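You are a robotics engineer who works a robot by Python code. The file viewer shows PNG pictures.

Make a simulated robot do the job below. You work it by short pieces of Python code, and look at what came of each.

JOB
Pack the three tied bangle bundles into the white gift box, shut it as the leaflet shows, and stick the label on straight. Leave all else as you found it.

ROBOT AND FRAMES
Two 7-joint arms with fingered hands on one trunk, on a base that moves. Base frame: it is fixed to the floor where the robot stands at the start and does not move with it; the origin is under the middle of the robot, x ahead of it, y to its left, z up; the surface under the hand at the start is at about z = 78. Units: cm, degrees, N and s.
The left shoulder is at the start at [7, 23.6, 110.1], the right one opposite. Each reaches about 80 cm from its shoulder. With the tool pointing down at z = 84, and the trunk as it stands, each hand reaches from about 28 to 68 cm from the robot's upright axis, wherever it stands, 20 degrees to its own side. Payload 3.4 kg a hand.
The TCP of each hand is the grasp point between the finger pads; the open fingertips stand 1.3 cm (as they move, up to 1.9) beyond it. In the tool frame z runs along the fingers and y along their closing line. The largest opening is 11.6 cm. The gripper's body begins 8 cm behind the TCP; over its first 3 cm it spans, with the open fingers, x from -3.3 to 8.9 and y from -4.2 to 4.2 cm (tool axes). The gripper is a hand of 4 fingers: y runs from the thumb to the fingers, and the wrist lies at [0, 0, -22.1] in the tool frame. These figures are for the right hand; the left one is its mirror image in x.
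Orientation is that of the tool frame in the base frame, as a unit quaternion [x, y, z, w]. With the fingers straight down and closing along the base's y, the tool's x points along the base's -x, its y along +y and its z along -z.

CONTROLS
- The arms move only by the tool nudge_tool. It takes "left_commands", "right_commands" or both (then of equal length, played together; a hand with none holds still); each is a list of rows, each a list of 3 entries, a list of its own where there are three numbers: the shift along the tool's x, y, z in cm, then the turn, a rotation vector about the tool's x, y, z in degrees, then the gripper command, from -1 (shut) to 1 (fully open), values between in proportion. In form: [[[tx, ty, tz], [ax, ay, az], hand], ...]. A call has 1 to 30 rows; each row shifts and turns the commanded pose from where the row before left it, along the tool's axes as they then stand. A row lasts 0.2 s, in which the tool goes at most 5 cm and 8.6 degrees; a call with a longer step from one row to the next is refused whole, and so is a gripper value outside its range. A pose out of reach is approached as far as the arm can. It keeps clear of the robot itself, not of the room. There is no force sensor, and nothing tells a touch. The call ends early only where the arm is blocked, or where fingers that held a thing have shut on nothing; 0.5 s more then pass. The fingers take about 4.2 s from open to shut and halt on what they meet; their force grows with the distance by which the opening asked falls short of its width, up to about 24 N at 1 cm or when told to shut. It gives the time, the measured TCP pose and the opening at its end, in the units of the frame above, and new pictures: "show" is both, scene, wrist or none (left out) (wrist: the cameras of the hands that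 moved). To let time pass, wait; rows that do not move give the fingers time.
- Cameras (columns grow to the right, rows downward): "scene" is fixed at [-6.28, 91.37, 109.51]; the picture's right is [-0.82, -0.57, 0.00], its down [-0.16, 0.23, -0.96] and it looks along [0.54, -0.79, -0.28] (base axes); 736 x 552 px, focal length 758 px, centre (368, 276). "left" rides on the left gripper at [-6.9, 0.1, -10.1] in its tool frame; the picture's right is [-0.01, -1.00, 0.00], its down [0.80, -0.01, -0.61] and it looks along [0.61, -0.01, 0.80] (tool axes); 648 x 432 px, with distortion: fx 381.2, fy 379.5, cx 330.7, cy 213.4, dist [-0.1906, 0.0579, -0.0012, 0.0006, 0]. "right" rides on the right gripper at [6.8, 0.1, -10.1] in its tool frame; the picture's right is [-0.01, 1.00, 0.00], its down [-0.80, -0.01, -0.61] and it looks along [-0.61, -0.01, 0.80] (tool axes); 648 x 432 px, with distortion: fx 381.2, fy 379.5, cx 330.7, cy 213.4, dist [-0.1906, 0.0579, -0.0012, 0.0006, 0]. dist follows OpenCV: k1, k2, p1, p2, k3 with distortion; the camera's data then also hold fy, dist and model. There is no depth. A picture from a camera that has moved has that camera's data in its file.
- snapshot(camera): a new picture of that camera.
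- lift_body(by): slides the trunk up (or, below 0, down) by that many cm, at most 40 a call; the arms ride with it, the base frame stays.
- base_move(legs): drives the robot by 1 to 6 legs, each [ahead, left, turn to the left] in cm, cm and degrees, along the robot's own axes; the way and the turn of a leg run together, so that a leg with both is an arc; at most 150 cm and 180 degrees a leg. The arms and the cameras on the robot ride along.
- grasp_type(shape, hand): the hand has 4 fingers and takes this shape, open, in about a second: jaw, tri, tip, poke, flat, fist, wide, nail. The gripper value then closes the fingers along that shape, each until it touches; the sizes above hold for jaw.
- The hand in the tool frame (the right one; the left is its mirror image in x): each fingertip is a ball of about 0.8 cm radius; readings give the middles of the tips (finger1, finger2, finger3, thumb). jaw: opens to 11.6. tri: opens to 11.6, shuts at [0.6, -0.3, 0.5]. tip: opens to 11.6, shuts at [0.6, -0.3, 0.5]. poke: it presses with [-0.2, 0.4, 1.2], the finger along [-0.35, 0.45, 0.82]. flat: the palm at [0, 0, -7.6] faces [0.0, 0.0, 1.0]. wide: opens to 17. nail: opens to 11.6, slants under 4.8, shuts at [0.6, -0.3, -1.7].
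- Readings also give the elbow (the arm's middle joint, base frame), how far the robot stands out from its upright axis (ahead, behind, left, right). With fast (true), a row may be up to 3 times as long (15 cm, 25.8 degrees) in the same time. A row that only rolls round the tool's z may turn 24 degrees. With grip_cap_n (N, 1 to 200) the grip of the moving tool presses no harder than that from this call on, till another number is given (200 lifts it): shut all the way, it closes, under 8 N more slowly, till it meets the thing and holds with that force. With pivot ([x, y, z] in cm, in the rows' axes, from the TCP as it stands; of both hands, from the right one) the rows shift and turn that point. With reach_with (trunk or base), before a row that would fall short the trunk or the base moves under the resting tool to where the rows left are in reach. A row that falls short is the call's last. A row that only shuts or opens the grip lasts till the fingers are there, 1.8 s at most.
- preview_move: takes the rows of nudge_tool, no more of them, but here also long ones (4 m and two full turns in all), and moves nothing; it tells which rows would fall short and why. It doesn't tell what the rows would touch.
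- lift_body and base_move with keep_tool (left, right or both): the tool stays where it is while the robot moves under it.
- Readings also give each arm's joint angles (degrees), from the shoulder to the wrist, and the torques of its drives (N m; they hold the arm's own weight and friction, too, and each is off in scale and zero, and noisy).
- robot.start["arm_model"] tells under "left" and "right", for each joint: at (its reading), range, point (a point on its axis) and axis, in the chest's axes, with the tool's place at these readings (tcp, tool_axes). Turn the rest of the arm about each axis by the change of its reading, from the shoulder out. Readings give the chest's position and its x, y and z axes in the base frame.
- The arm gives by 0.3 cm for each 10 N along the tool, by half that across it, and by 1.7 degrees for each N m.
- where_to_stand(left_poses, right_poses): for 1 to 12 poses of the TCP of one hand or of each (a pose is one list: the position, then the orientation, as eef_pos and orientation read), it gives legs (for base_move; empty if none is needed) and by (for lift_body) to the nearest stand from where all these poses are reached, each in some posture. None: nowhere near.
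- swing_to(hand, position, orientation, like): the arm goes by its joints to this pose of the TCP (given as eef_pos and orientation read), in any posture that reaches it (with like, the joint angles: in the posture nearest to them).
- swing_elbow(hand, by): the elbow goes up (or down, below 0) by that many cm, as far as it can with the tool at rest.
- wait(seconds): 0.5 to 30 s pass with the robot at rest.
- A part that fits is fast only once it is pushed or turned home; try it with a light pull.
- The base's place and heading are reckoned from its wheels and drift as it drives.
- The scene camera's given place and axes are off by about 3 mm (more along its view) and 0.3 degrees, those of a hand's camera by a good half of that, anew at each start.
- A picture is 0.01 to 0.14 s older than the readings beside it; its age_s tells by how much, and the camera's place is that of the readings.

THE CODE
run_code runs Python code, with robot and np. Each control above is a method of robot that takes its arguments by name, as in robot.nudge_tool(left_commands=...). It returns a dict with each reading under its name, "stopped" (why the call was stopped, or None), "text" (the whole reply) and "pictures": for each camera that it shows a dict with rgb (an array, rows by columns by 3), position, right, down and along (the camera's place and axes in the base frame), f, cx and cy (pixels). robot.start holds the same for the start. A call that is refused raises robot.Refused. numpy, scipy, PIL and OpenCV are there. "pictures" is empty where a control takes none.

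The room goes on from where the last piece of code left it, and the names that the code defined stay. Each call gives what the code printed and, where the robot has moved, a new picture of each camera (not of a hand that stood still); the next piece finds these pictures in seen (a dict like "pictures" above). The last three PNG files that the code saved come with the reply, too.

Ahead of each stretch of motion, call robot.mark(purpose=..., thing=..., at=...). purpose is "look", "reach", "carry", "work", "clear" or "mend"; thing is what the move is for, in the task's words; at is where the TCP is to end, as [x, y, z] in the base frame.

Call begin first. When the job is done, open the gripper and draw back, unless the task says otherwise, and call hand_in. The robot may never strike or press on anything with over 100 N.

Request:
begin()

```text
The code runs in /workdir/runs/start0.
time_s: 0.0
left_eef_pos: [53.72, 23.57, 100.23]
left_orientation: [0.0, 1.0, 0.0, -0.001]
left_opening: 11.6
left_shape: jaw
left_fingertips: [[-1.88, 6.7, 0.51], [1.91, 6.75, 0.47], [1.91, -6.53, 0.49], [-1.9, -6.59, 0.58]]
left_joint angles: [88.1, 39.3, -64.3, 79.7, -96.3, 113.7, -51.3]
left_joint torques: [15.65, 0.28, 5.46, 0.54, -0.2, -0.09, 0.19]
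left_elbow: [29.84, 38.78, 110.66]
right_eef_pos: [36.34, -19.32, 96.29]
right_orientation: [-0.001, 1.0, 0.001, 0.0]
right_opening: 11.6
right_shape: jaw
right_fingertips: [[1.94, 6.6, 0.54], [-1.9, 6.59, 0.46], [-1.95, -6.59, 0.51], [1.9, -6.61, 0.54]]
right_joint angles: [69.7, 53.7, -50.5, 128.0, -85.4, 115.2, 161.2]
right_joint torques: [9.93, 1.2, 4.09, -0.27, 0.02, 0.06, -0.07]
right_elbow: [24.7, -44.45, 105.48]
trunk travel left (down, up): [-60.7, 33.3]
robot x, y, heading: [0.68, -0.17, 0.0]
stands out: [63.3, 26.3, 46.4, 51.5]
chest position: [0.4, -0.05, 109.96]
chest axes: [[1.0, 0.0, -0.0029], [0.0, 1.0, 0.0], [0.0029, 0.0, 1.0]]
at 0 s; pictures: scene, right, left
```

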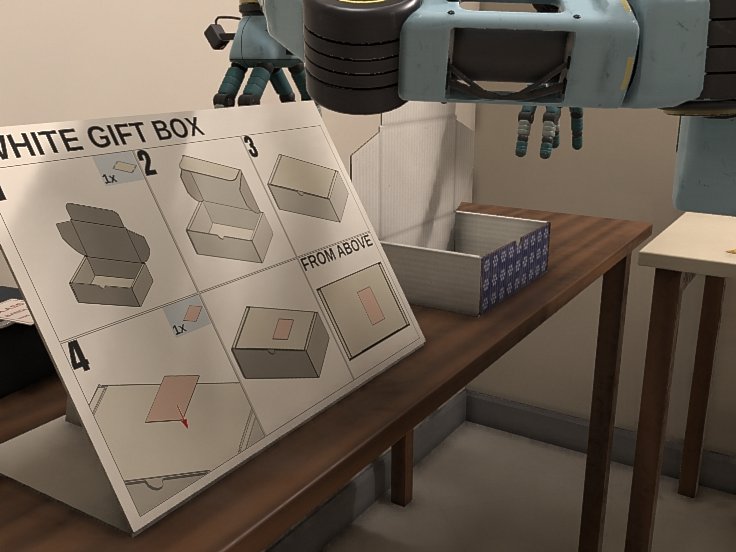

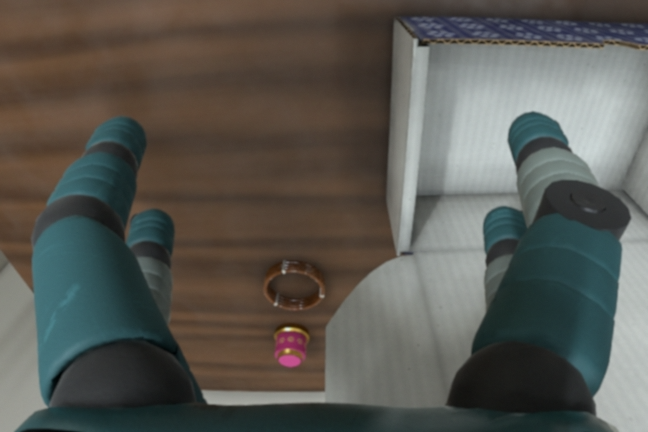

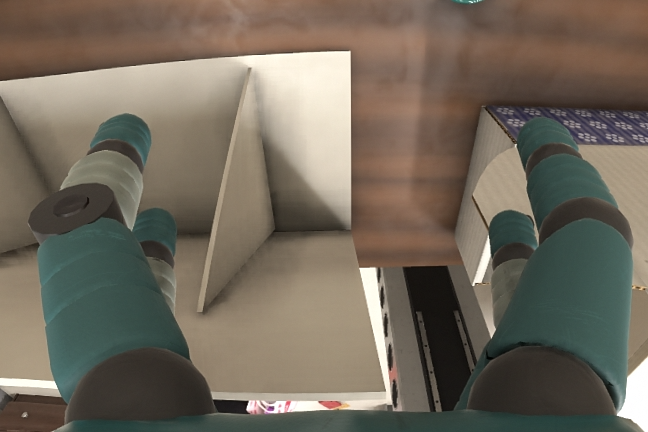

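```python
import numpy as np, cv2
from PIL import Image
from scipy.spatial.transform import Rotation as Rot
S=robot.start
print(S.keys())
for k,p in S['pictures'].items():
    print(k,{a:b for a,b in p.items() if a!='rgb'})
def crop(img,box,s,name):
    x0,y0,x1,y1=box
    im=cv2.resize(img[y0:y1,x0:x1],None,fx=s,fy=s,interpolation=cv2.INTER_CUBIC)
    Image.fromarray(im).save(name)
sc=S['pictures']['scene']['rgb']
crop(sc,(0,90,440,340),3,'a.png')
crop(sc,(30,230,440,540),3,'b.png')
crop(sc,(330,80,736,340),3,'c.png')
print(S['arm_model'])
```

```text
dict_keys(['stopped', 'text', 'time_s', 'left_eef_pos', 'left_orientation', 'left_opening', 'left_shape', 'left_fingertips', 'left_joint angles', 'left_joint torques', 'left_elbow', 'right_eef_pos', 'right_orientation', 'right_opening', 'right_shape', 'right_fingertips', 'right_joint angles', 'right_joint torques', 'right_elbow', 'trunk travel left (down, up)', 'robot x, y, heading', 'stands out', 'chest position', 'chest axes', 'pictures', 'arm_model'])
scene {'position': array([ -6.28,  91.37, 109.51]), 'right': array([-0.8245, -0.5659,  0.    ]), 'down': array([-0.158 ,  0.2302, -0.9602]), 'along': array([ 0.5434, -0.7917, -0.2792]), 'f': 758.3, 'cx': 368.0, 'cy': 276.0, 'age_s': 0.032}
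right {'position': array([ 29.53, -19.32, 106.56]), 'right': array([0.0096, 1.    , 0.0026]), 'down': array([ 0.7963, -0.0092,  0.6049]), 'along': array([ 0.6049, -0.0037, -0.7963]), 'f': 381.2, 'cx': 330.7, 'cy': 213.4, 'fy': 379.5, 'dist': array([-0.1906,  0.0579, -0.0012,  0.0006,  0.    ]), 'model': 'radial', 'age_s': 0.043}
left {'position': array([ 60.56,  23.74, 110.25]), 'right': array([ 9.3e-03, -1.0e+00,  2.0e-04]), 'down': array([-0.7937, -0.0073,  0.6082]), 'along': array([-0.6082, -0.0059, -0.7937]), 'f': 381.2, 'cx': 330.7, 'cy': 213.4, 'fy': 379.5, 'dist': array([-0.1906,  0.0579, -0.0012,  0.0006,  0.    ]), 'model': 'radial', 'age_s': 0.035}
{'left': {'at': [88.12, 39.33, -64.3, 79.66, -96.31, 113.71, -51.34], 'range': [[-66.0, 170.0], [-23.0, 147.0], [-147.0, 147.0], [2.0, 144.0], [-164.0, 164.0], [-115.0, 115.0], [-172.0, 172.0]], 'point': [[6.68, 16.92, 0.03], [6.68, 23.61, 0.03], [13.03, 28.81, -0.16], [29.5, 38.95, 0.59], [38.31, 35.54, 4.25], [53.03, 23.74, 12.62], [53.05, 23.74, 7.12]], 'axis': [[0.0, -1.0, 0.0], [0.0299, 0.0, 0.9996], [-0.7732, -0.6338, 0.0232], [0.2478, -0.3355, -0.9089], [-0.7131, 0.5719, -0.4055], [0.6246, 0.7809, 0.0028], [-0.0046, 0.0001, 1.0]], 'slides': [False, False, False, False, False, False, False], 'tcp': [53.13, 23.74, -9.53], 'tool_axes': [[-1.0, -0.0001, -0.0046], [-0.0001, 1.0, -0.0001], [0.0046, -0.0001, -1.0]]}, 'right': {'at': [69.72, 53.66, -50.54, 128.03, -85.39, 115.17, 161.25], 'range': [[-66.0, 170.0], [-23.0, 147.0], [-147.0, 147.0], [2.0, 144.0], [-164.0, 164.0], [-115.0, 115.0], [-172.0, 172.0]], 'point': [[6.68, -16.91, 0.03], [6.68, -23.6, 0.03], [11.25, -30.21, -1.64], [24.2, -44.32, -4.45], [29.69, -37.02, -0.08], [35.66, -19.34, 8.73], [35.68, -19.33, 3.23]], 'axis': [[0.0, -1.0, 0.0], [-0.344, 0.0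, -0.939], [0.5563, -0.8056, -0.2038], [-0.2151, -0.3765, 0.9011], [0.2894, 0.8567, 0.427], [-0.947, 0.3213, -0.0027], [0.0032, 0.001, -1.0]], 'slides': [False, False, False, False, False, False, False], 'tcp': [35.73, -19.31, -13.41], 'tool_axes': [[-1.0, -0.0003, -0.0032], [-0.0003, 1.0, 0.001], [0.0032, 0.001, -1.0]]}}
at 0 s; pictures: a.png, b.png, c.png
```

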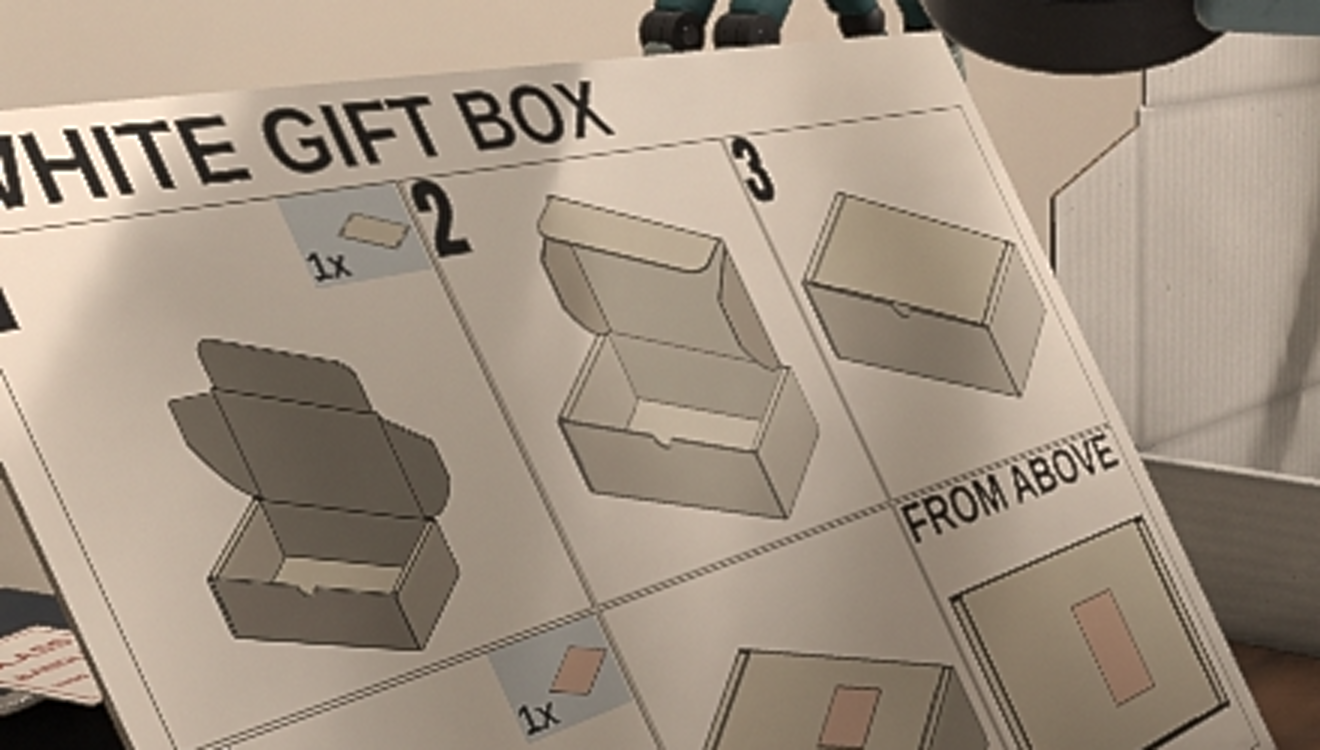

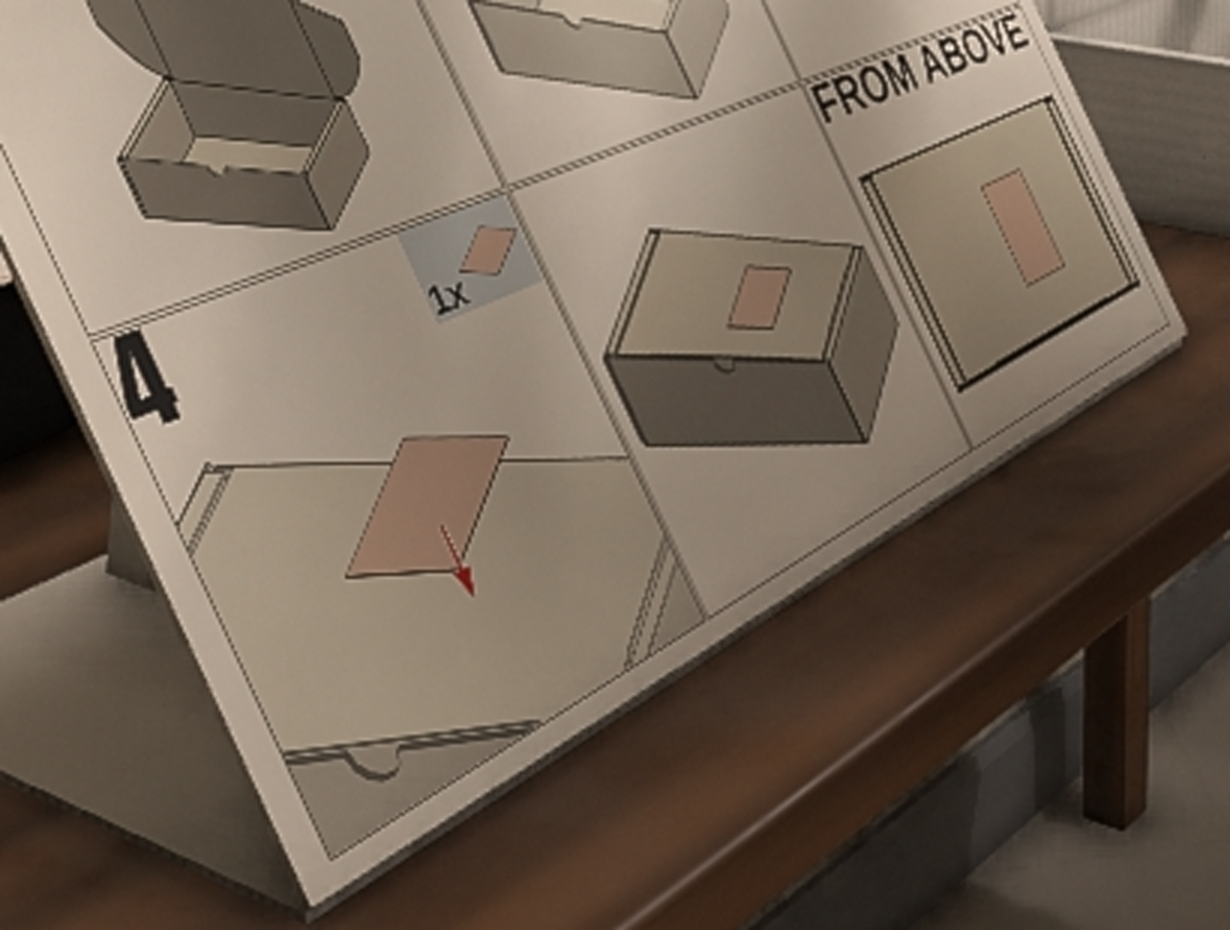

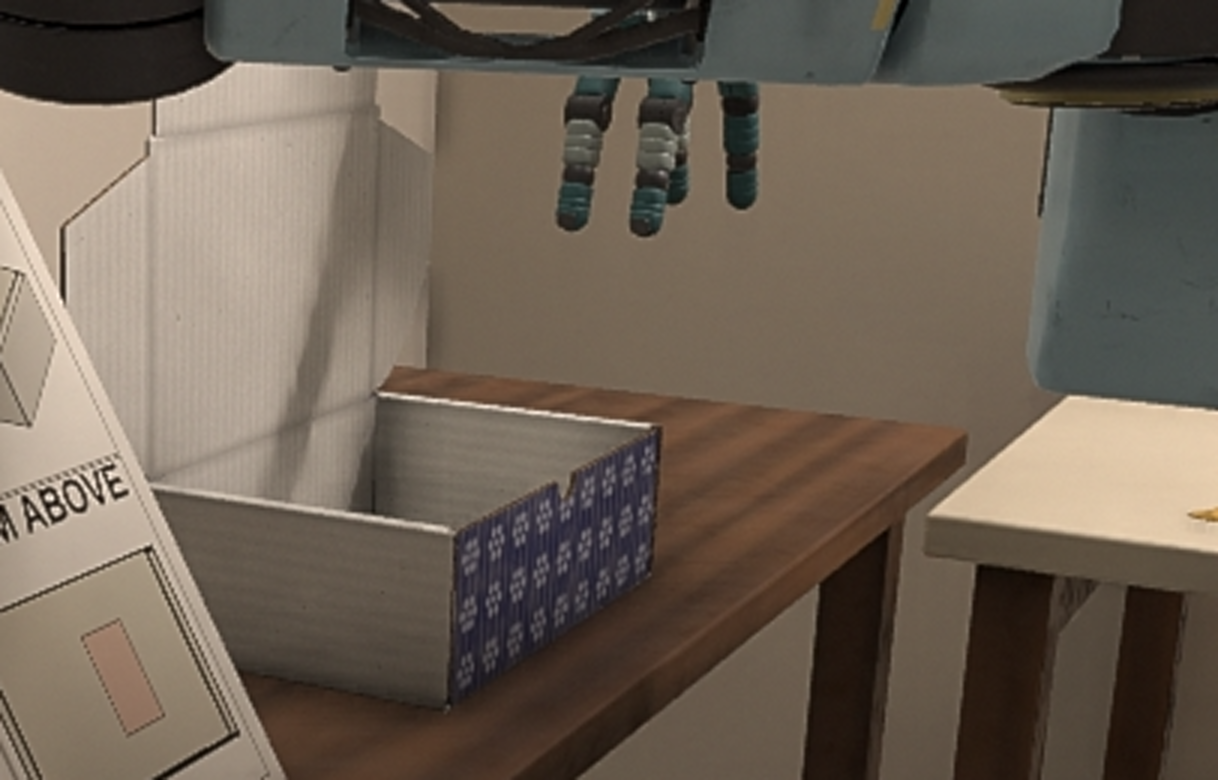

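```python
np.set_printoptions(precision=2,suppress=True,linewidth=150)
def K_of(p): return np.array([[p['f'],0,p['cx']],[0,p.get('fy',p['f']),p['cy']],[0,0,1.]])
def D_of(p): return np.array(p.get('dist',np.zeros(5)),float)
def R_of(p): return np.stack([p['right'],p['down'],p['along']],1)
def ray(p,uv):
    n=cv2.undistortPointsIter(np.array([[uv]],float),K_of(p),D_of(p),None,None,(3,50,1e-9))[0,0]
    d=R_of(p)@np.array([n[0],n[1],1.]); return np.array(p['position'],float),d/np.linalg.norm(d)
def onz(p,uv,z):
    o,d=ray(p,uv); return o+d*(z-o[2])/d[2]
def onplane(p,uv,p0,n):
    o,d=ray(p,uv); n=np.array(n,float); return o+d*((np.array(p0)-o)@n)/(d@n)
def proj(p,X):
    X=np.atleast_2d(np.array(X,float)); Xc=(X-p['position'])@R_of(p)
    uv,_=cv2.projectPoints(Xc,np.zeros(3),np.zeros(3),K_of(p),D_of(p)); return uv[:,0]
def tri(*obs):
    A=np.zeros((3,3));b=np.zeros(3);rs=[]
    for p,uv in obs:
        o,d=ray(p,uv);M=np.eye(3)-np.outer(d,d);A+=M;b+=M@o;rs.append((o,M))
    X=np.linalg.solve(A,b); return X,[round(float(np.linalg.norm(M@(X-o))),2) for o,M in rs]
def gcrop(img,box,s,name,step=20,gamma=1.0,pts=None,lines=None):
    x0,y0,x1,y1=box
    im=cv2.resize(img[y0:y1,x0:x1],None,fx=s,fy=s,interpolation=cv2.INTER_CUBIC)
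    if gamma!=1: im=(255*(im/255.)**gamma).astype(np.uint8)
    im=np.ascontiguousarray(im)
    H,W=im.shape[:2]
    for x in range((x0//step+1)*step,x1,step):
        X=int((x-x0+0.5)*s); cv2.line(im,(X,0),(X,8),(255,255,0),1); cv2.putText(im,str(x),(X-12,20),0,0.4,(255,255,0),1)
        for y in range((y0//step+1)*step,y1,step):
            cv2.circle(im,(X,int((y-y0+0.5)*s)),1,(255,255,0),-1)
    for y in range((y0//step+1)*step,y1,step):
        Y=int((y-y0+0.5)*s); cv2.line(im,(0,Y),(8,Y),(255,255,0),1); cv2.putText(im,str(y),(10,Y+4),0,0.4,(255,255,0),1)
    f=lambda q:(int(np.clip((q[0]-x0+0.5)*s,-1e4,1e4)),int(np.clip((q[1]-y0+0.5)*s,-1e4,1e4)))
    if pts is not None:
        for q in pts: cv2.circle(im,f(q),3,(255,0,0),1)
    if lines is not None:
        for L in lines:
            for a,b in zip(L[:-1],L[1:]): cv2.line(im,f(a),f(b),(255,0,0),1,cv2.LINE_AA)
    Image.fromarray(im).save(name)
P0=S['pictures']
gcrop(P0['right']['rgb'],(0,0,648,432),2,'a.png',step=40,gamma=0.8)
gcrop(P0['left']['rgb'],(0,0,648,432),2,'b.png',step=40,gamma=0.8)
gcrop(P0['scene']['rgb'],(340,90,580,330),5,'c.png',gamma=0.8)
```

```text
at 0 s; pictures: a.png, b.png, c.png
```

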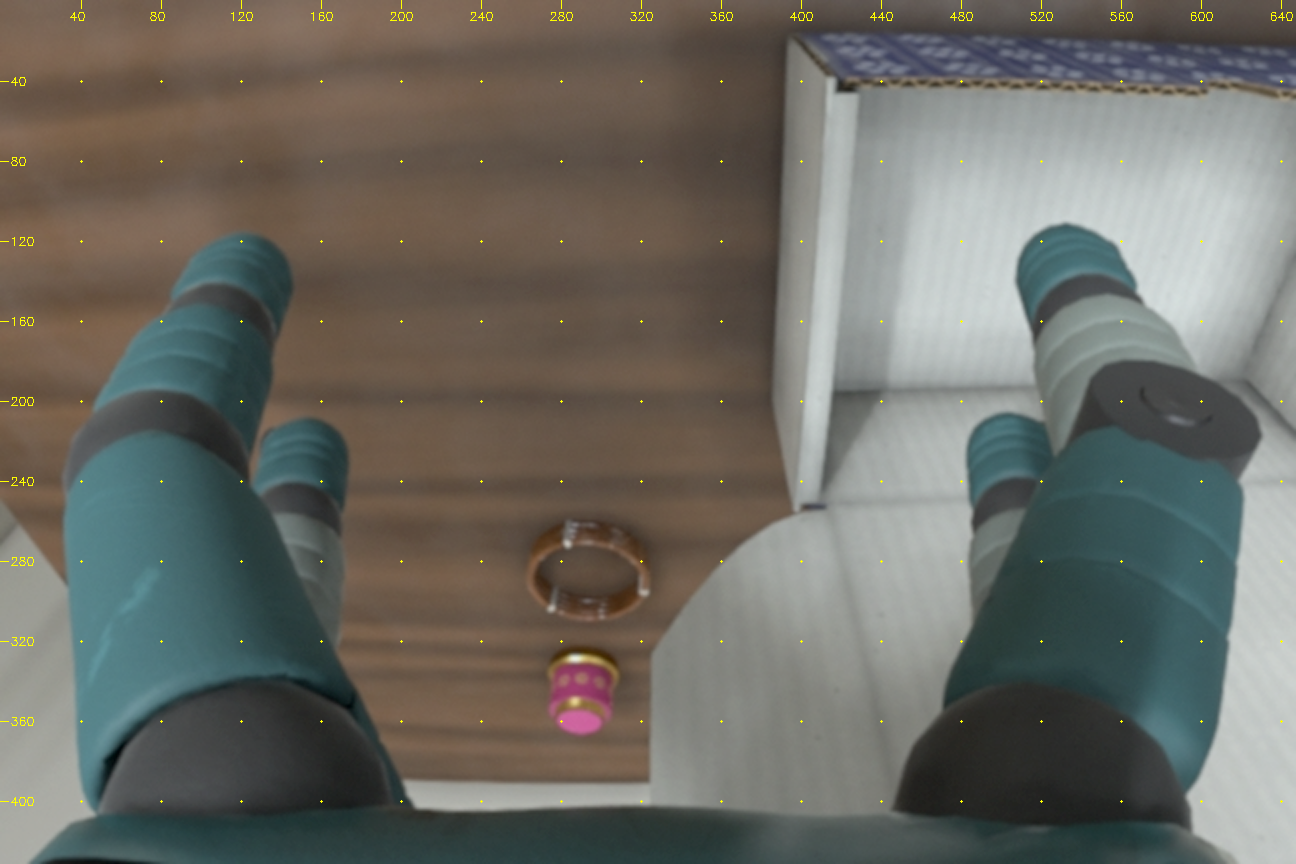

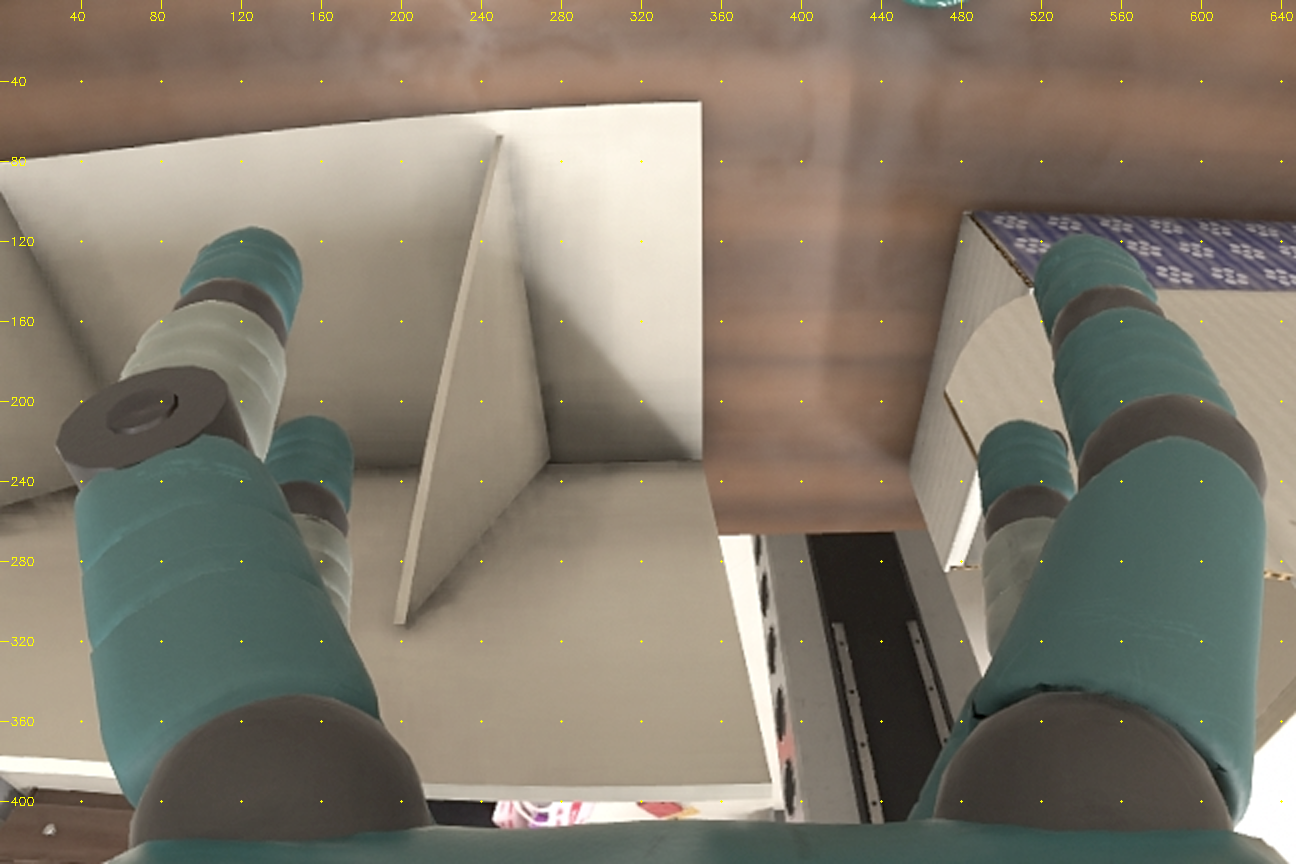

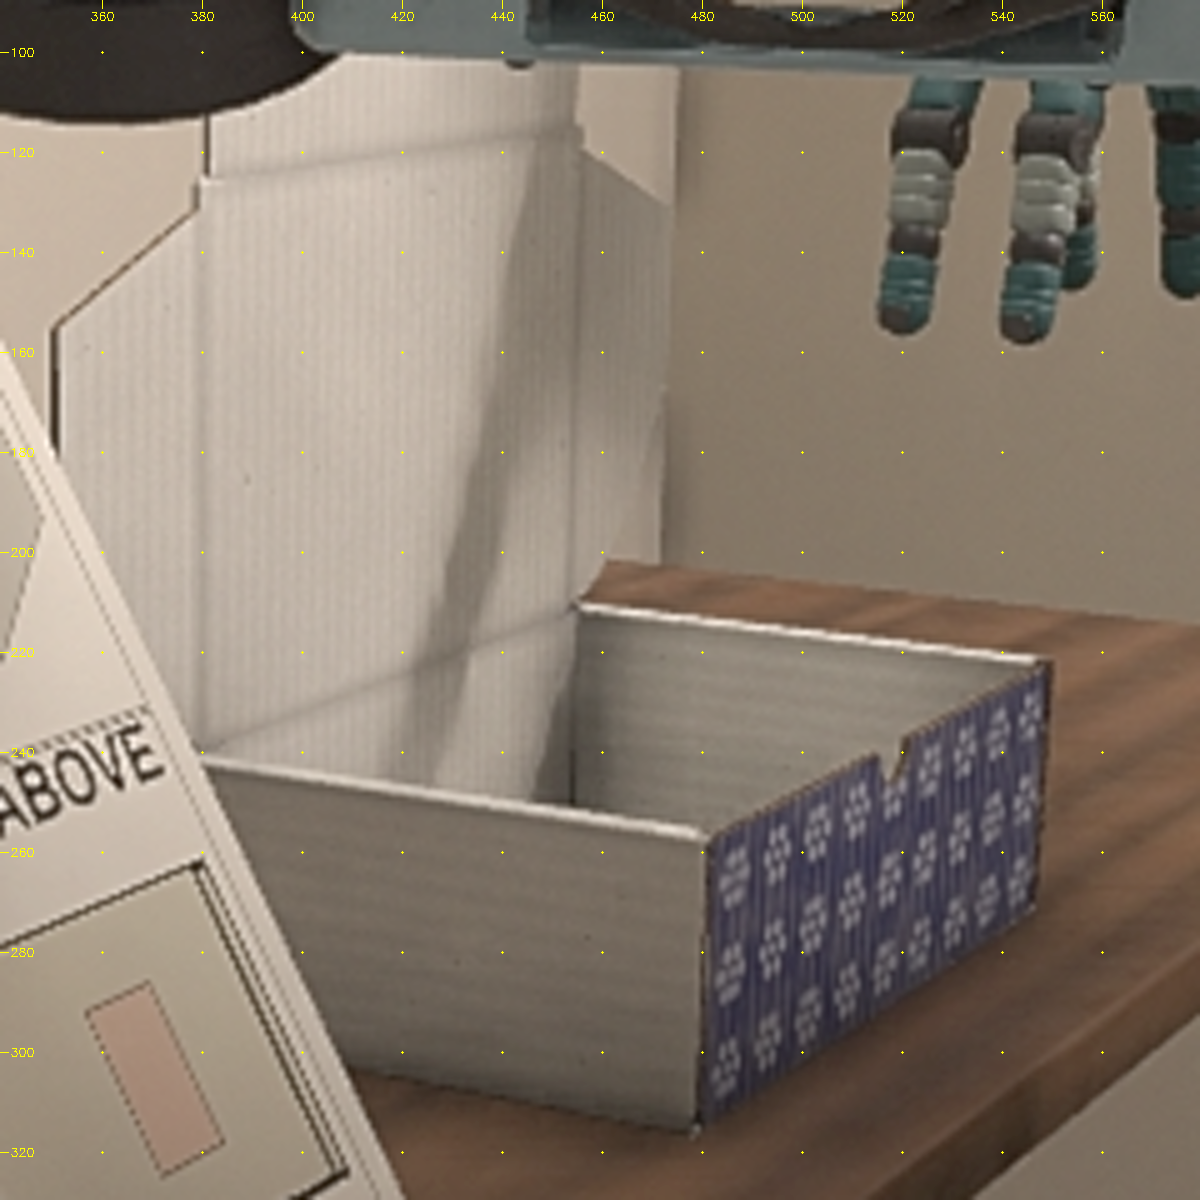

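```python
s,r,l=P0['scene'],P0['right'],P0['left']
print('front right top',tri((s,(549.5,221.5)),(r,(414,38))))
print('front right bot',tri((s,(546.5,271)),(r,(394,17))))
print('back right top (inner)',tri((s,(455.5,210.5)),(r,(411,252))))
print('notch right',tri((s,(521,237)),(r,(603,44))))
print('front left bot',tri((s,(478.5,316)),(l,(454,232))))
print('front left top',tri((s,(481,257)),(l,(473,284))))
for n,uv in dict(flb=(478.5,316),frb=(546.5,271)).items(): print(n,onz(s,uv,78))
print('blb',onz(l,(482,105),78),'flb',onz(l,(454,232),78))
print('frb',onz(r,(394,17),78),'brb',onz(r,(386,200),78))
print('bangle',onz(r,(294,284),78.8),onz(r,(263,284),78.8),onz(r,(325,284),78.8))
print('pink',onz(r,(291,335),78))
print('green',onz(l,(466,3),78.5))
print('stand base',onz(l,(350,50),78.3),onz(l,(351,230),78.3),onz(l,(0,79),78.3))
print('leaflet bottom',onz(s,(134,537),78),onz(s,(425,344),78))
print('leaflet top right',tri((s,(314,100)),(l,(389,400))))
print('table edges',onz(s,(653,224),78),onz(s,(461,202),78),onz(r,(260,390),78),onz(r,(0,250),78),onz(r,(30,290),78),onz(l,(400,266),78))
print('side table',onz(s,(638,251),78),onz(s,(686,212),78))
for uv in [(379.5,126),(455,115),(350,156),(474,131),(379,131),(381,241),(455,210)]:
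    print(uv,onplane(s,uv,[50.3,0,0],[1,0,0]))
for z in (80,84,88,90): print('label',onz(s,(15,312),z))
```

```text
front right top (array([ 33.84, -14.89,  85.82]), [0.12, 0.12])
front right bot (array([ 33.86, -14.86,  78.22]), [0.03, 0.03])
back right top (inner) (array([ 48.9 , -13.47,  86.01]), [0.05, 0.05])
notch right (array([33.56, -3.78, 85.65]), [0.09, 0.09])
front left bot (array([33.23,  9.46, 78.07]), [0.12, 0.12])
front left top (array([33.15,  9.5 , 85.8 ]), [0.02, 0.02])
flb [33.36  9.02 78.  ]
frb [ 34.18 -15.61  78.  ]
blb [48.41  9.88 78.  ] flb [33.3   9.53 78.  ]
frb [ 33.86 -14.84  78.  ] brb [ 49.73 -14.35  78.  ]
bangle [ 60.16 -23.49  78.8 ] [ 60.17 -26.86  78.8 ] [ 60.18 -20.15  78.8 ]
pink [ 70.84 -24.73  78.  ]
green [57.09 13.14 78.5 ]
stand base [52.95 22.09 78.3 ] [33.8  21.26 78.3 ] [51.7  54.73 78.3 ]
leaflet bottom [32.14 63.57 78.  ] [34.02 21.19 78.  ]
leaflet top right (array([ 48.89,  21.8 , 104.7 ]), [0.07, 0.07])
table edges [ 29.81 -59.3   78.  ] [ 71.47 -58.72  78.  ] [ 86.24 -30.94  78.  ] [ 56.32 -58.78  78.  ] [ 63.37 -58.6   78.  ] [27.89 15.07 78.  ]
side table [ 26.18 -36.02  78.  ] [ 27.27 -75.35  78.  ]
(379.5, 126) [ 50.3    6.24 100.53]
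(455, 115) [ 50.3  -14.85 100.67]
(350, 156) [50.3  12.97 97.26]
(474, 131) [ 50.3  -21.56  97.71]
(379, 131) [50.3   6.35 99.88]
(381, 241) [50.3   5.74 84.74]
(455, 210) [ 50.3  -15.86  85.58]
label [77.29 44.36 80.  ]
label [65.96 50.74 84.  ]
label [54.63 57.11 88.  ]
label [48.97 60.29 90.  ]
at 0 s; pictures: none, as the robot has not moved
```

```python
imgs=[robot.snapshot(camera='scene')['pictures']['scene']['rgb'].astype(float) for i in range(8)]
avg=np.mean(imgs,0).astype(np.uint8)
A=onz(s,(134,533),78.3);B=onz(s,(425,341),78.3);C=np.array([48.89,21.8,104.7])
u=(B-A)/np.linalg.norm(B-A); v=C-B; v-=u*(v@u); Hh=np.linalg.norm(v); v/=Hh; W=np.linalg.norm(B-A)
print(W,Hh)
def rect(p,img,O,u,v,ur,vr,sc):
    uu,vv=np.meshgrid(np.arange(ur[0],ur[1],1/sc),np.arange(vr[1],vr[0],-1/sc))
    X=O+uu[...,None]*np.array(u)+vv[...,None]*np.array(v)
    q=proj(p,X.reshape(-1,3)).reshape(*uu.shape,2).astype(np.float32)
    return cv2.remap(img,q[...,0],q[...,1],cv2.INTER_CUBIC)
g=lambda im,ga:(255*(im/255.)**ga).astype(np.uint8)
Image.fromarray(g(rect(s,avg,A,u,v,(0,W),(0,Hh),30),0.75)).save('a.png')
Image.fromarray(g(rect(s,avg,A,u,v,(27,W),(0,15),70),0.75)).save('b.png')
gcrop(avg,(0,260,110,420),7,'c.png',gamma=0.55)
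```

```text
42.53952773739938 30.26316090942291
at 0 s; pictures: a.png, b.png, c.png
```

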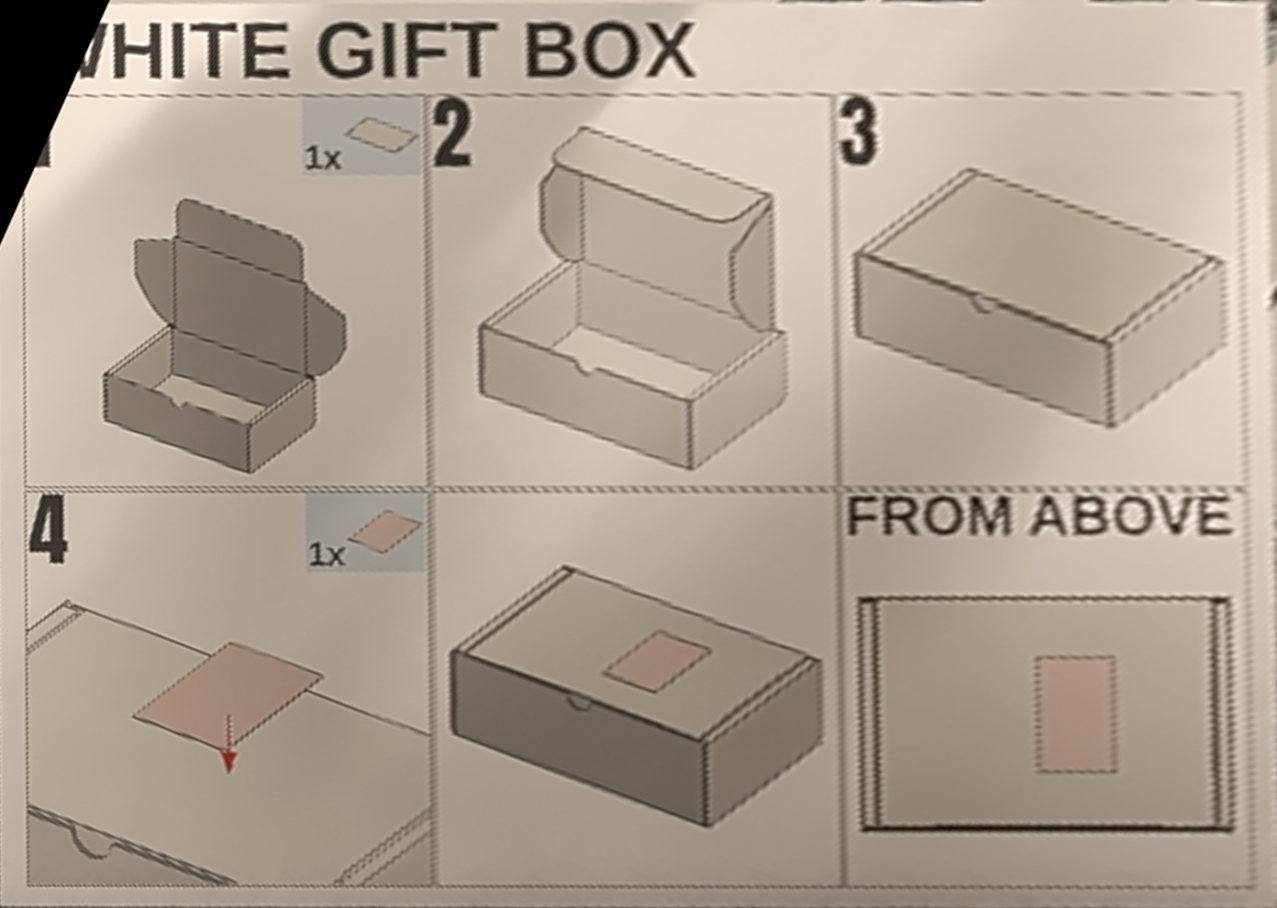

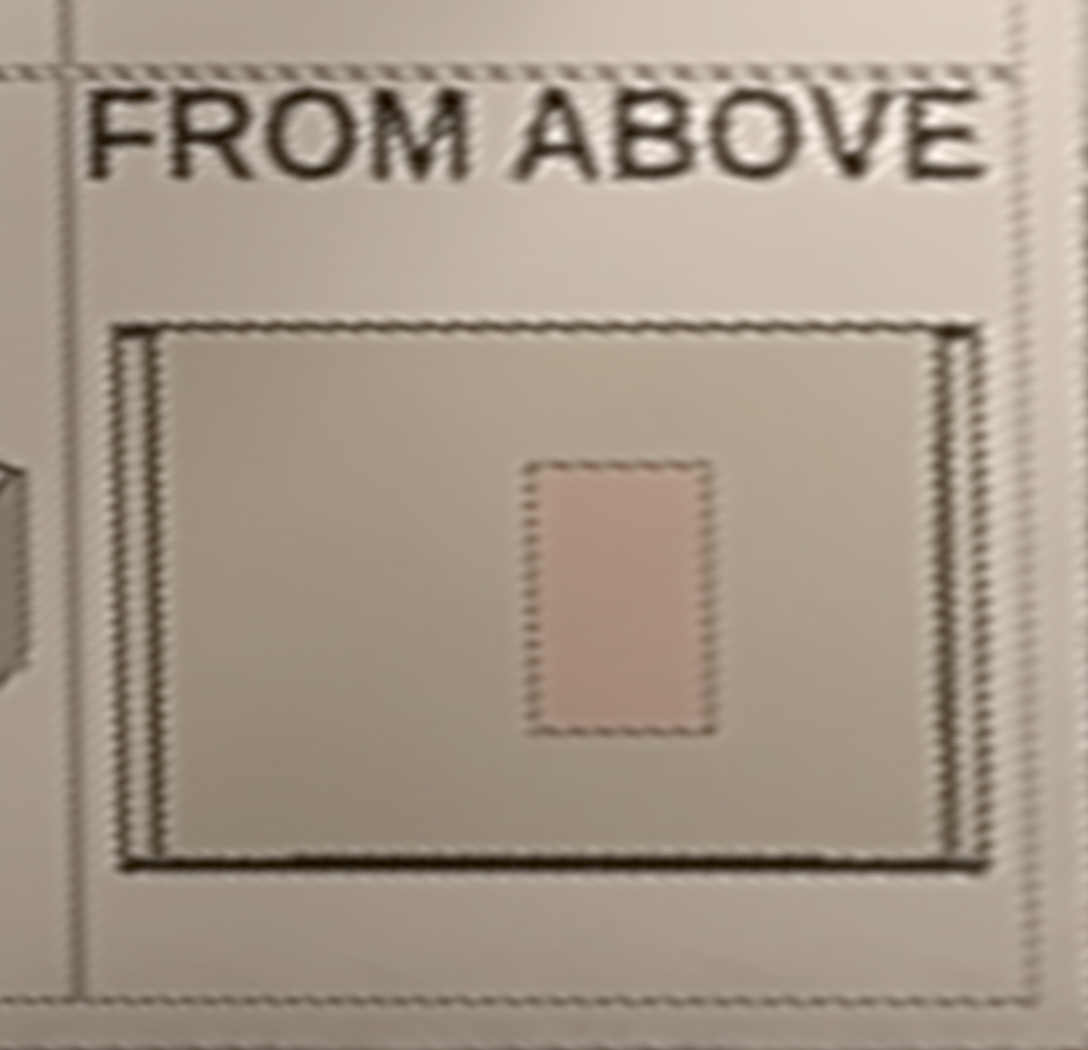

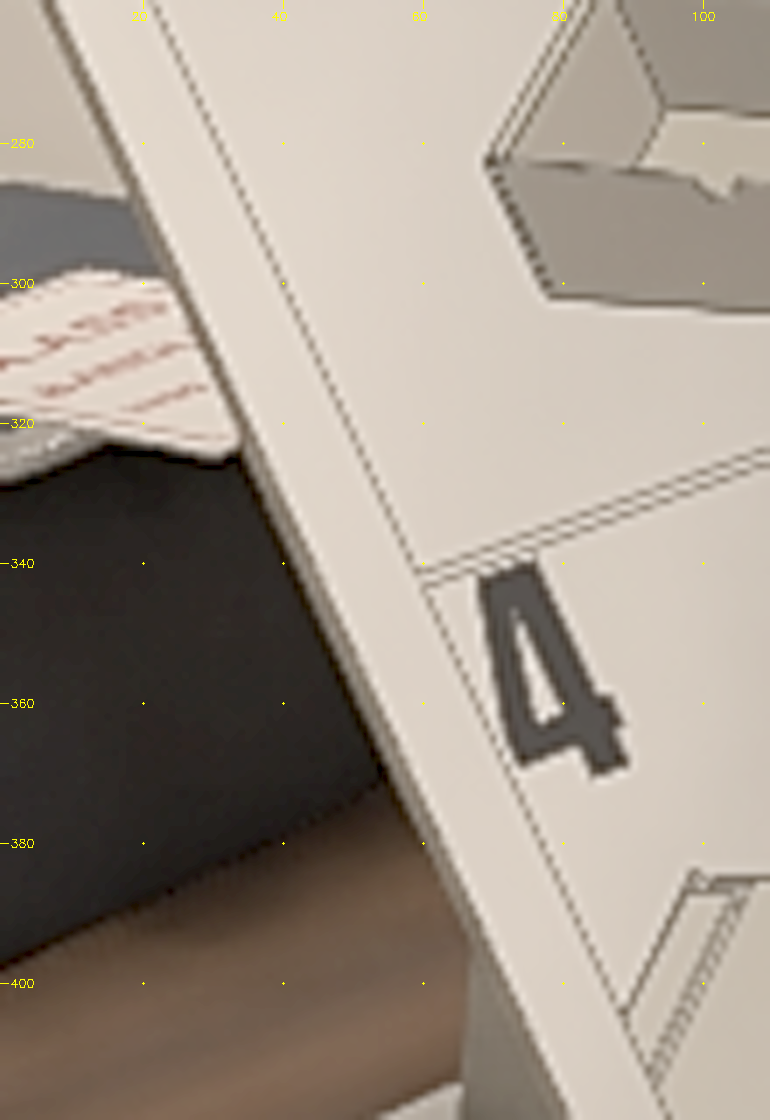

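```python
AM=S['arm_model']
def fk(side,q,chest=None):
    m=AM[side];R=np.eye(3);t=np.zeros(3);pts=[];axs=[]
    for i in range(7):
        p=np.array(m['point'][i]);a=np.array(m['axis'][i]);a/=np.linalg.norm(a)
        pts.append(R@p+t);axs.append(R@a)
        Ri=Rot.from_rotvec(a*np.radians(q[i]-m['at'][i])).as_matrix()
        t=R@(p-Ri@p)+t;R=R@Ri
    tcp=R@np.array(m['tcp'])+t;Rt=R@np.array(m['tool_axes']).T
    c=np.zeros(3) if chest is None else np.array(chest)
    return tcp+c,Rt,np.array(pts)+c,np.array(axs)
for sd in ('left','right'):
    t,R,pts,axs=fk(sd,S[sd+'_joint angles'],S['chest position']);print(t,S[sd+'_eef_pos']);print(pts)
    print(fk(sd,[0]*7)[2], fk(sd,[0]*7)[3], fk(sd,[0]*7)[1])
t,R,pts,axs=fk('left',S['left_joint angles'],S['chest position'])
gcrop(avg,(150,0,736,230),2,'a.png',lines=[proj(s,np.vstack([pts,t]))],gamma=0.7)
r_=robot.preview_move(right_commands=[[[-24,-4,17],[0,0,0],1]])
print(r_)
print(onz(s,(0,398),78),onz(s,(54,371),78))
```

```text
[ 53.52  23.65 100.42] [53.72, 23.57, 100.23]
[[  7.08  16.87 109.99]
 [  7.08  23.56 109.99]
 [ 13.43  28.76 109.8 ]
 [ 29.91  38.89 110.54]
 [ 38.71  35.47 114.2 ]
 [ 53.42  23.65 122.57]
 [ 53.44  23.65 117.07]]
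[[  6.68  16.92   0.03]
 [  6.68  23.61   0.03]
 [  6.7   23.61  -8.18]
 [  9.62  23.61 -27.31]
 [  6.78  23.61 -37.04]
 [  6.84  23.6  -57.68]
 [  6.86  23.61 -63.18]] [[ 0. -1.  0.]
 [ 1.  0.  0.]
 [-0.  0.  1.]
 [ 0. -1. -0.]
 [-0. -0.  1.]
 [ 0. -1.  0.]
 [-0.  0.  1.]] [[-0.  1.  0.]
 [ 1.  0. -0.]
 [-0.  0. -1.]]
[ 36.15 -19.4   96.56] [36.34, -19.32, 96.29]
[[  7.08 -16.96 109.99]
 [  7.08 -23.65 109.99]
 [ 11.65 -30.26 108.32]
 [ 24.58 -44.38 105.51]
 [ 30.08 -37.09 109.88]
 [ 36.08 -19.42 118.7 ]
 [ 36.1  -19.41 113.2 ]]
[[  6.68 -16.91   0.03]
 [  6.68 -23.6    0.03]
 [  6.71 -23.6   -8.18]
 [  9.62 -23.59 -27.31]
 [  6.78 -23.6  -37.03]
 [  6.84 -23.61 -57.67]
 [  6.85 -23.61 -63.17]] [[ 0. -1.  0.]
 [-1.  0. -0.]
 [ 0. -0. -1.]
 [ 0. -1.  0.]
 [ 0. -0. -1.]
 [ 0. -1.  0.]
 [ 0. -0. -1.]] [[-0.  1.  0.]
 [ 1.  0. -0.]
 [-0.  0. -1.]]
{'stopped': None, 'text': 'every row is in reach\nright fingertips at the last pose, as now bent (base frame): [[58.2, -16.7, 78.9], [62.0, -16.7, 78.9], [62.1, -29.9, 78.9], [58.3, -29.9, 78.9]]', 'every row is in reach': '', 'right fingertips at the last pose, as now bent (base frame)': [[58.2, -16.7, 78.9], [62.0, -16.7, 78.9], [62.1, -29.9, 78.9], [58.3, -29.9, 78.9]], 'pictures': {}}
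[60.43 56.49 78.  ] [61.95 49.68 78.  ]
at 0 s; pictures: scene, a.png
```

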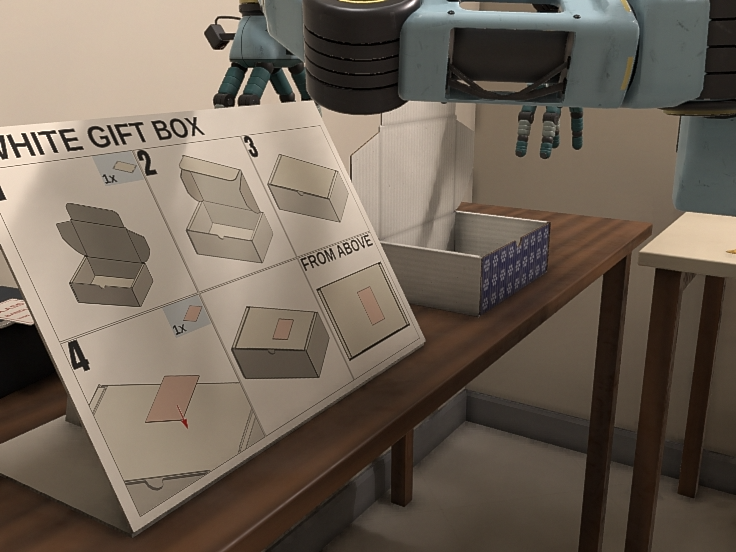

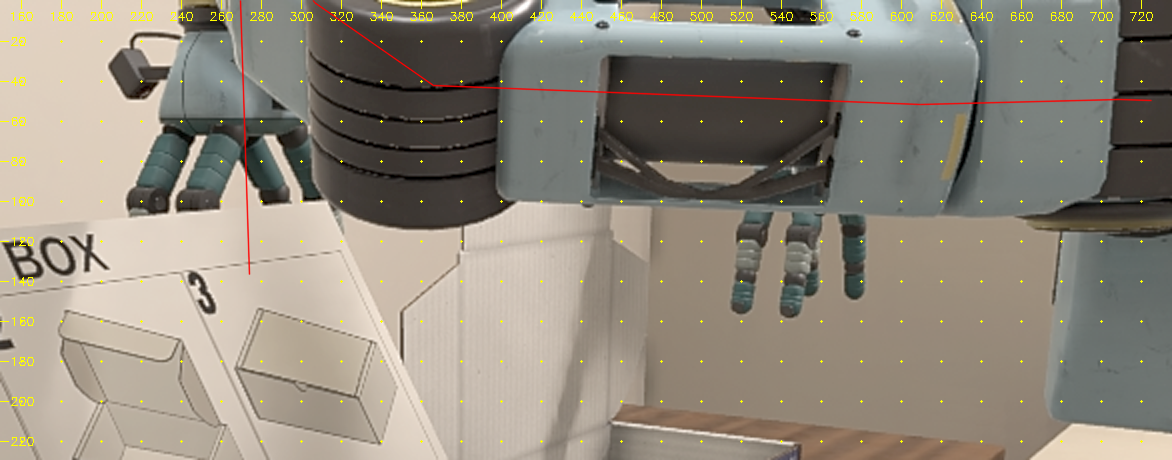

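```python
def Rq(q): return Rot.from_quat(q).as_matrix()
def Rz(a): return Rot.from_euler('z',a,degrees=True).as_matrix()
def Ry(a): return Rot.from_euler('y',a,degrees=True).as_matrix()
def Rx(a): return Rot.from_euler('x',a,degrees=True).as_matrix()
DOWN=np.diag([-1.,1,-1])
ST={'last':S}; CMD={}; GRIP={'left':1.,'right':1.}
def sync(res,sides=('left','right')):
    ST['last']=res
    for sd in sides: CMD[sd]=(np.array(res[sd+'_eef_pos'],float),Rq(res[sd+'_orientation']))
sync(S)
def rep(res):
    print('t',res['time_s'],'stopped',res['stopped'],'chest',res['chest position'],'base',res['robot x, y, heading'])
    for sd in ('left','right'):
        e=np.array(res[sd+'_eef_pos'])-CMD[sd][0]; ea=np.degrees(Rot.from_matrix(Rq(res[sd+'_orientation'])@CMD[sd][1].T).as_rotvec())
        print(sd,res[sd+'_eef_pos'],'err',e,ea,'open',res[sd+'_opening'],'q',res[sd+'_joint angles'],'elbow',res[sd+'_elbow'])
def seg(a,b,n):
    (p0,R0,g0),(p1,R1,g1)=a,b; rv=Rot.from_matrix(R0.T@R1).as_rotvec()
    return [(np.array(p0)+(np.array(p1)-p0)*k/n,R0@Rot.from_rotvec(rv*k/n).as_matrix(),g0+(g1-g0)*k/n) for k in range(1,n+1)]
def path(sd,wps,v=3.5,w=7.5,start=None):
    cur=start or (CMD[sd][0],CMD[sd][1],GRIP[sd]);out=[]
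    for wp in wps:
        p=np.array(wp[0],float) if wp[0] is not None else cur[0];R=wp[1] if wp[1] is not None else cur[1];g=wp[2] if len(wp)>2 and wp[2] is not None else cur[2]
        vv=wp[3] if len(wp)>3 else v
        n=max(1,int(np.ceil(max(np.linalg.norm(p-cur[0])/vv,np.degrees(Rot.from_matrix(cur[1].T@R).magnitude())/w)-1e-6)))
        out+=seg(cur,(p,R,g),n);cur=(p,R,g)
    return out
def rows_of(sd,poses,start=None):
    p,R=start or CMD[sd];rows=[]
    for p1,R1,g in poses:
        rows.append([[round(float(x),4) for x in R.T@(p1-p)],[round(float(x),4) for x in np.degrees(Rot.from_matrix(R.T@R1).as_rotvec())],float(np.clip(g,-1,1))]);p,R=p1,R1
    return rows
def run(left=None,right=None,quiet=False,**kw):
    T={k:list(v) for k,v in (('left',left),('right',right)) if v}
    n=max(len(v) for v in T.values())
    for v in T.values(): v+= [v[-1]]*(n-len(v))
    nc=int(np.ceil(n/30));per=int(np.ceil(n/nc))
    for i in range(0,n,per):
        a={sd+'_commands':rows_of(sd,v[i:i+per]) for sd,v in T.items()}
        res=robot.nudge_tool(**a,**kw);ST['last']=res
        for sd,v in T.items():
            e=v[i:i+per][-1];CMD[sd]=(e[0],e[1]);GRIP[sd]=e[2]
        if res['stopped']: print(res['text']);break
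    if not quiet: rep(res)
    return res
def prev(left=None,right=None):
    for sd,v in (('left',left),('right',right)):
        if v:
            k=int(np.ceil(len(v)/29));vv=v[k-1::k]+([v[-1]] if len(v)%k else [])
            print(sd,robot.preview_move(**{sd+'_commands':rows_of(sd,vv)})['text'])
def ik(sd,q,p,R,chest,it=60):
    q=np.array(q,float);rg=np.array(AM[sd]['range'])
    for i in range(it):
        t,Rt,pts,axs=fk(sd,q,chest)
        e=np.r_[p-t,20*Rot.from_matrix(R@Rt.T).as_rotvec()]
        if np.linalg.norm(e)<0.02:break
        J=np.vstack([np.cross(axs,t-pts).T,20*axs.T])
        for _ in range(3):
            dq=J.T@np.linalg.solve(J@J.T+1.0*np.eye(6),e)
            bad=((q<=rg[:,0]+1e-6)&(dq<0))|((q>=rg[:,1]-1e-6)&(dq>0))
            if not bad.any():break
            J[:,bad]=0
        dq=np.degrees(dq);dq*=min(1,10/np.abs(dq).max())
        q=np.clip(q+dq,rg[:,0],rg[:,1])
    return q,np.linalg.norm(e)
robot.mark(purpose='reach',thing='tied bangle bundles behind the lid',at=[58,18,116])
res=robot.lift_body(by=18);sync(res);rep(res)
P1={k:robot.snapshot(camera=k)['pictures'][k] for k in ('scene','left','right')}
Lp=path('left',[((58,18,116),Rz(90)@DOWN,1)])
prev(left=Lp)
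```

```text
t 3.0 stopped None chest [0.34, -0.08, 127.87] base [0.68, -0.17, 0.0]
left [53.78, 23.72, 118.14] err [0. 0. 0.] [0. 0. 0.] open 11.6 q [88.5, 39.3, -64.6, 79.5, -96.0, 113.7, -51.4] elbow [29.94, 39.14, 128.67]
right [36.29, -19.32, 114.33] err [0. 0. 0.] [0. 0. 0.] open 11.6 q [70.1, 53.8, -50.9, 128.1, -85.1, 115.0, 161.4] elbow [24.71, -44.47, 123.74]
left every row is in reach
left fingertips at the last pose, as now bent (base frame): [[51.2, 19.9, 115.7], [51.2, 16.1, 115.7], [64.4, 16.1, 115.7], [64.4, 19.9, 115.7]]
at 3 s; pictures: scene, right, left
```

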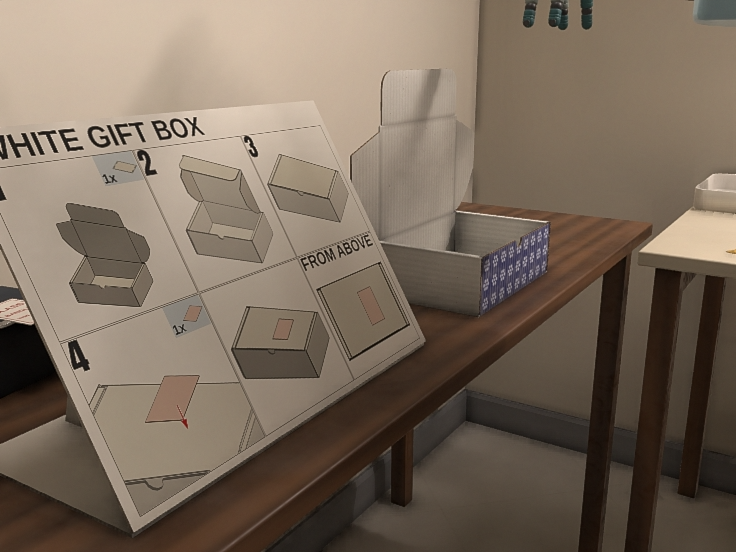

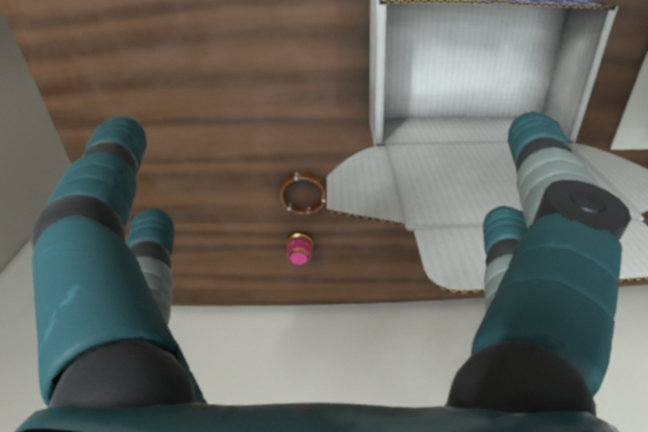

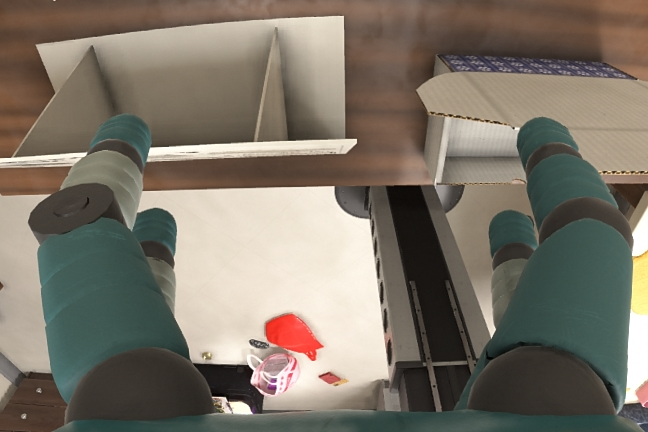

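```python
robot.mark(purpose='reach',thing='green tied bangle bundle',at=[59,20,115])
res=run(left=path('left',[((59,20,115),Rz(90)@DOWN,1)],w=15),show='wrist')
P2=res['pictures']
gcrop(P2['left']['rgb'],(0,0,648,432),2,'a.png',step=40,gamma=0.8)
```

```text
Traceback (most recent call last):
  File "code7", line 3, in <module>
    res=run(left=path('left',[((59,20,115),Rz(90)@DOWN,1)],w=15),show='wrist')
  File "code6", line 40, in run
    res=robot.nudge_tool(**a,**kw);ST['last']=res
Refused: row 1 steps farther than a row can; nothing moved
at 3 s; pictures: scene
```

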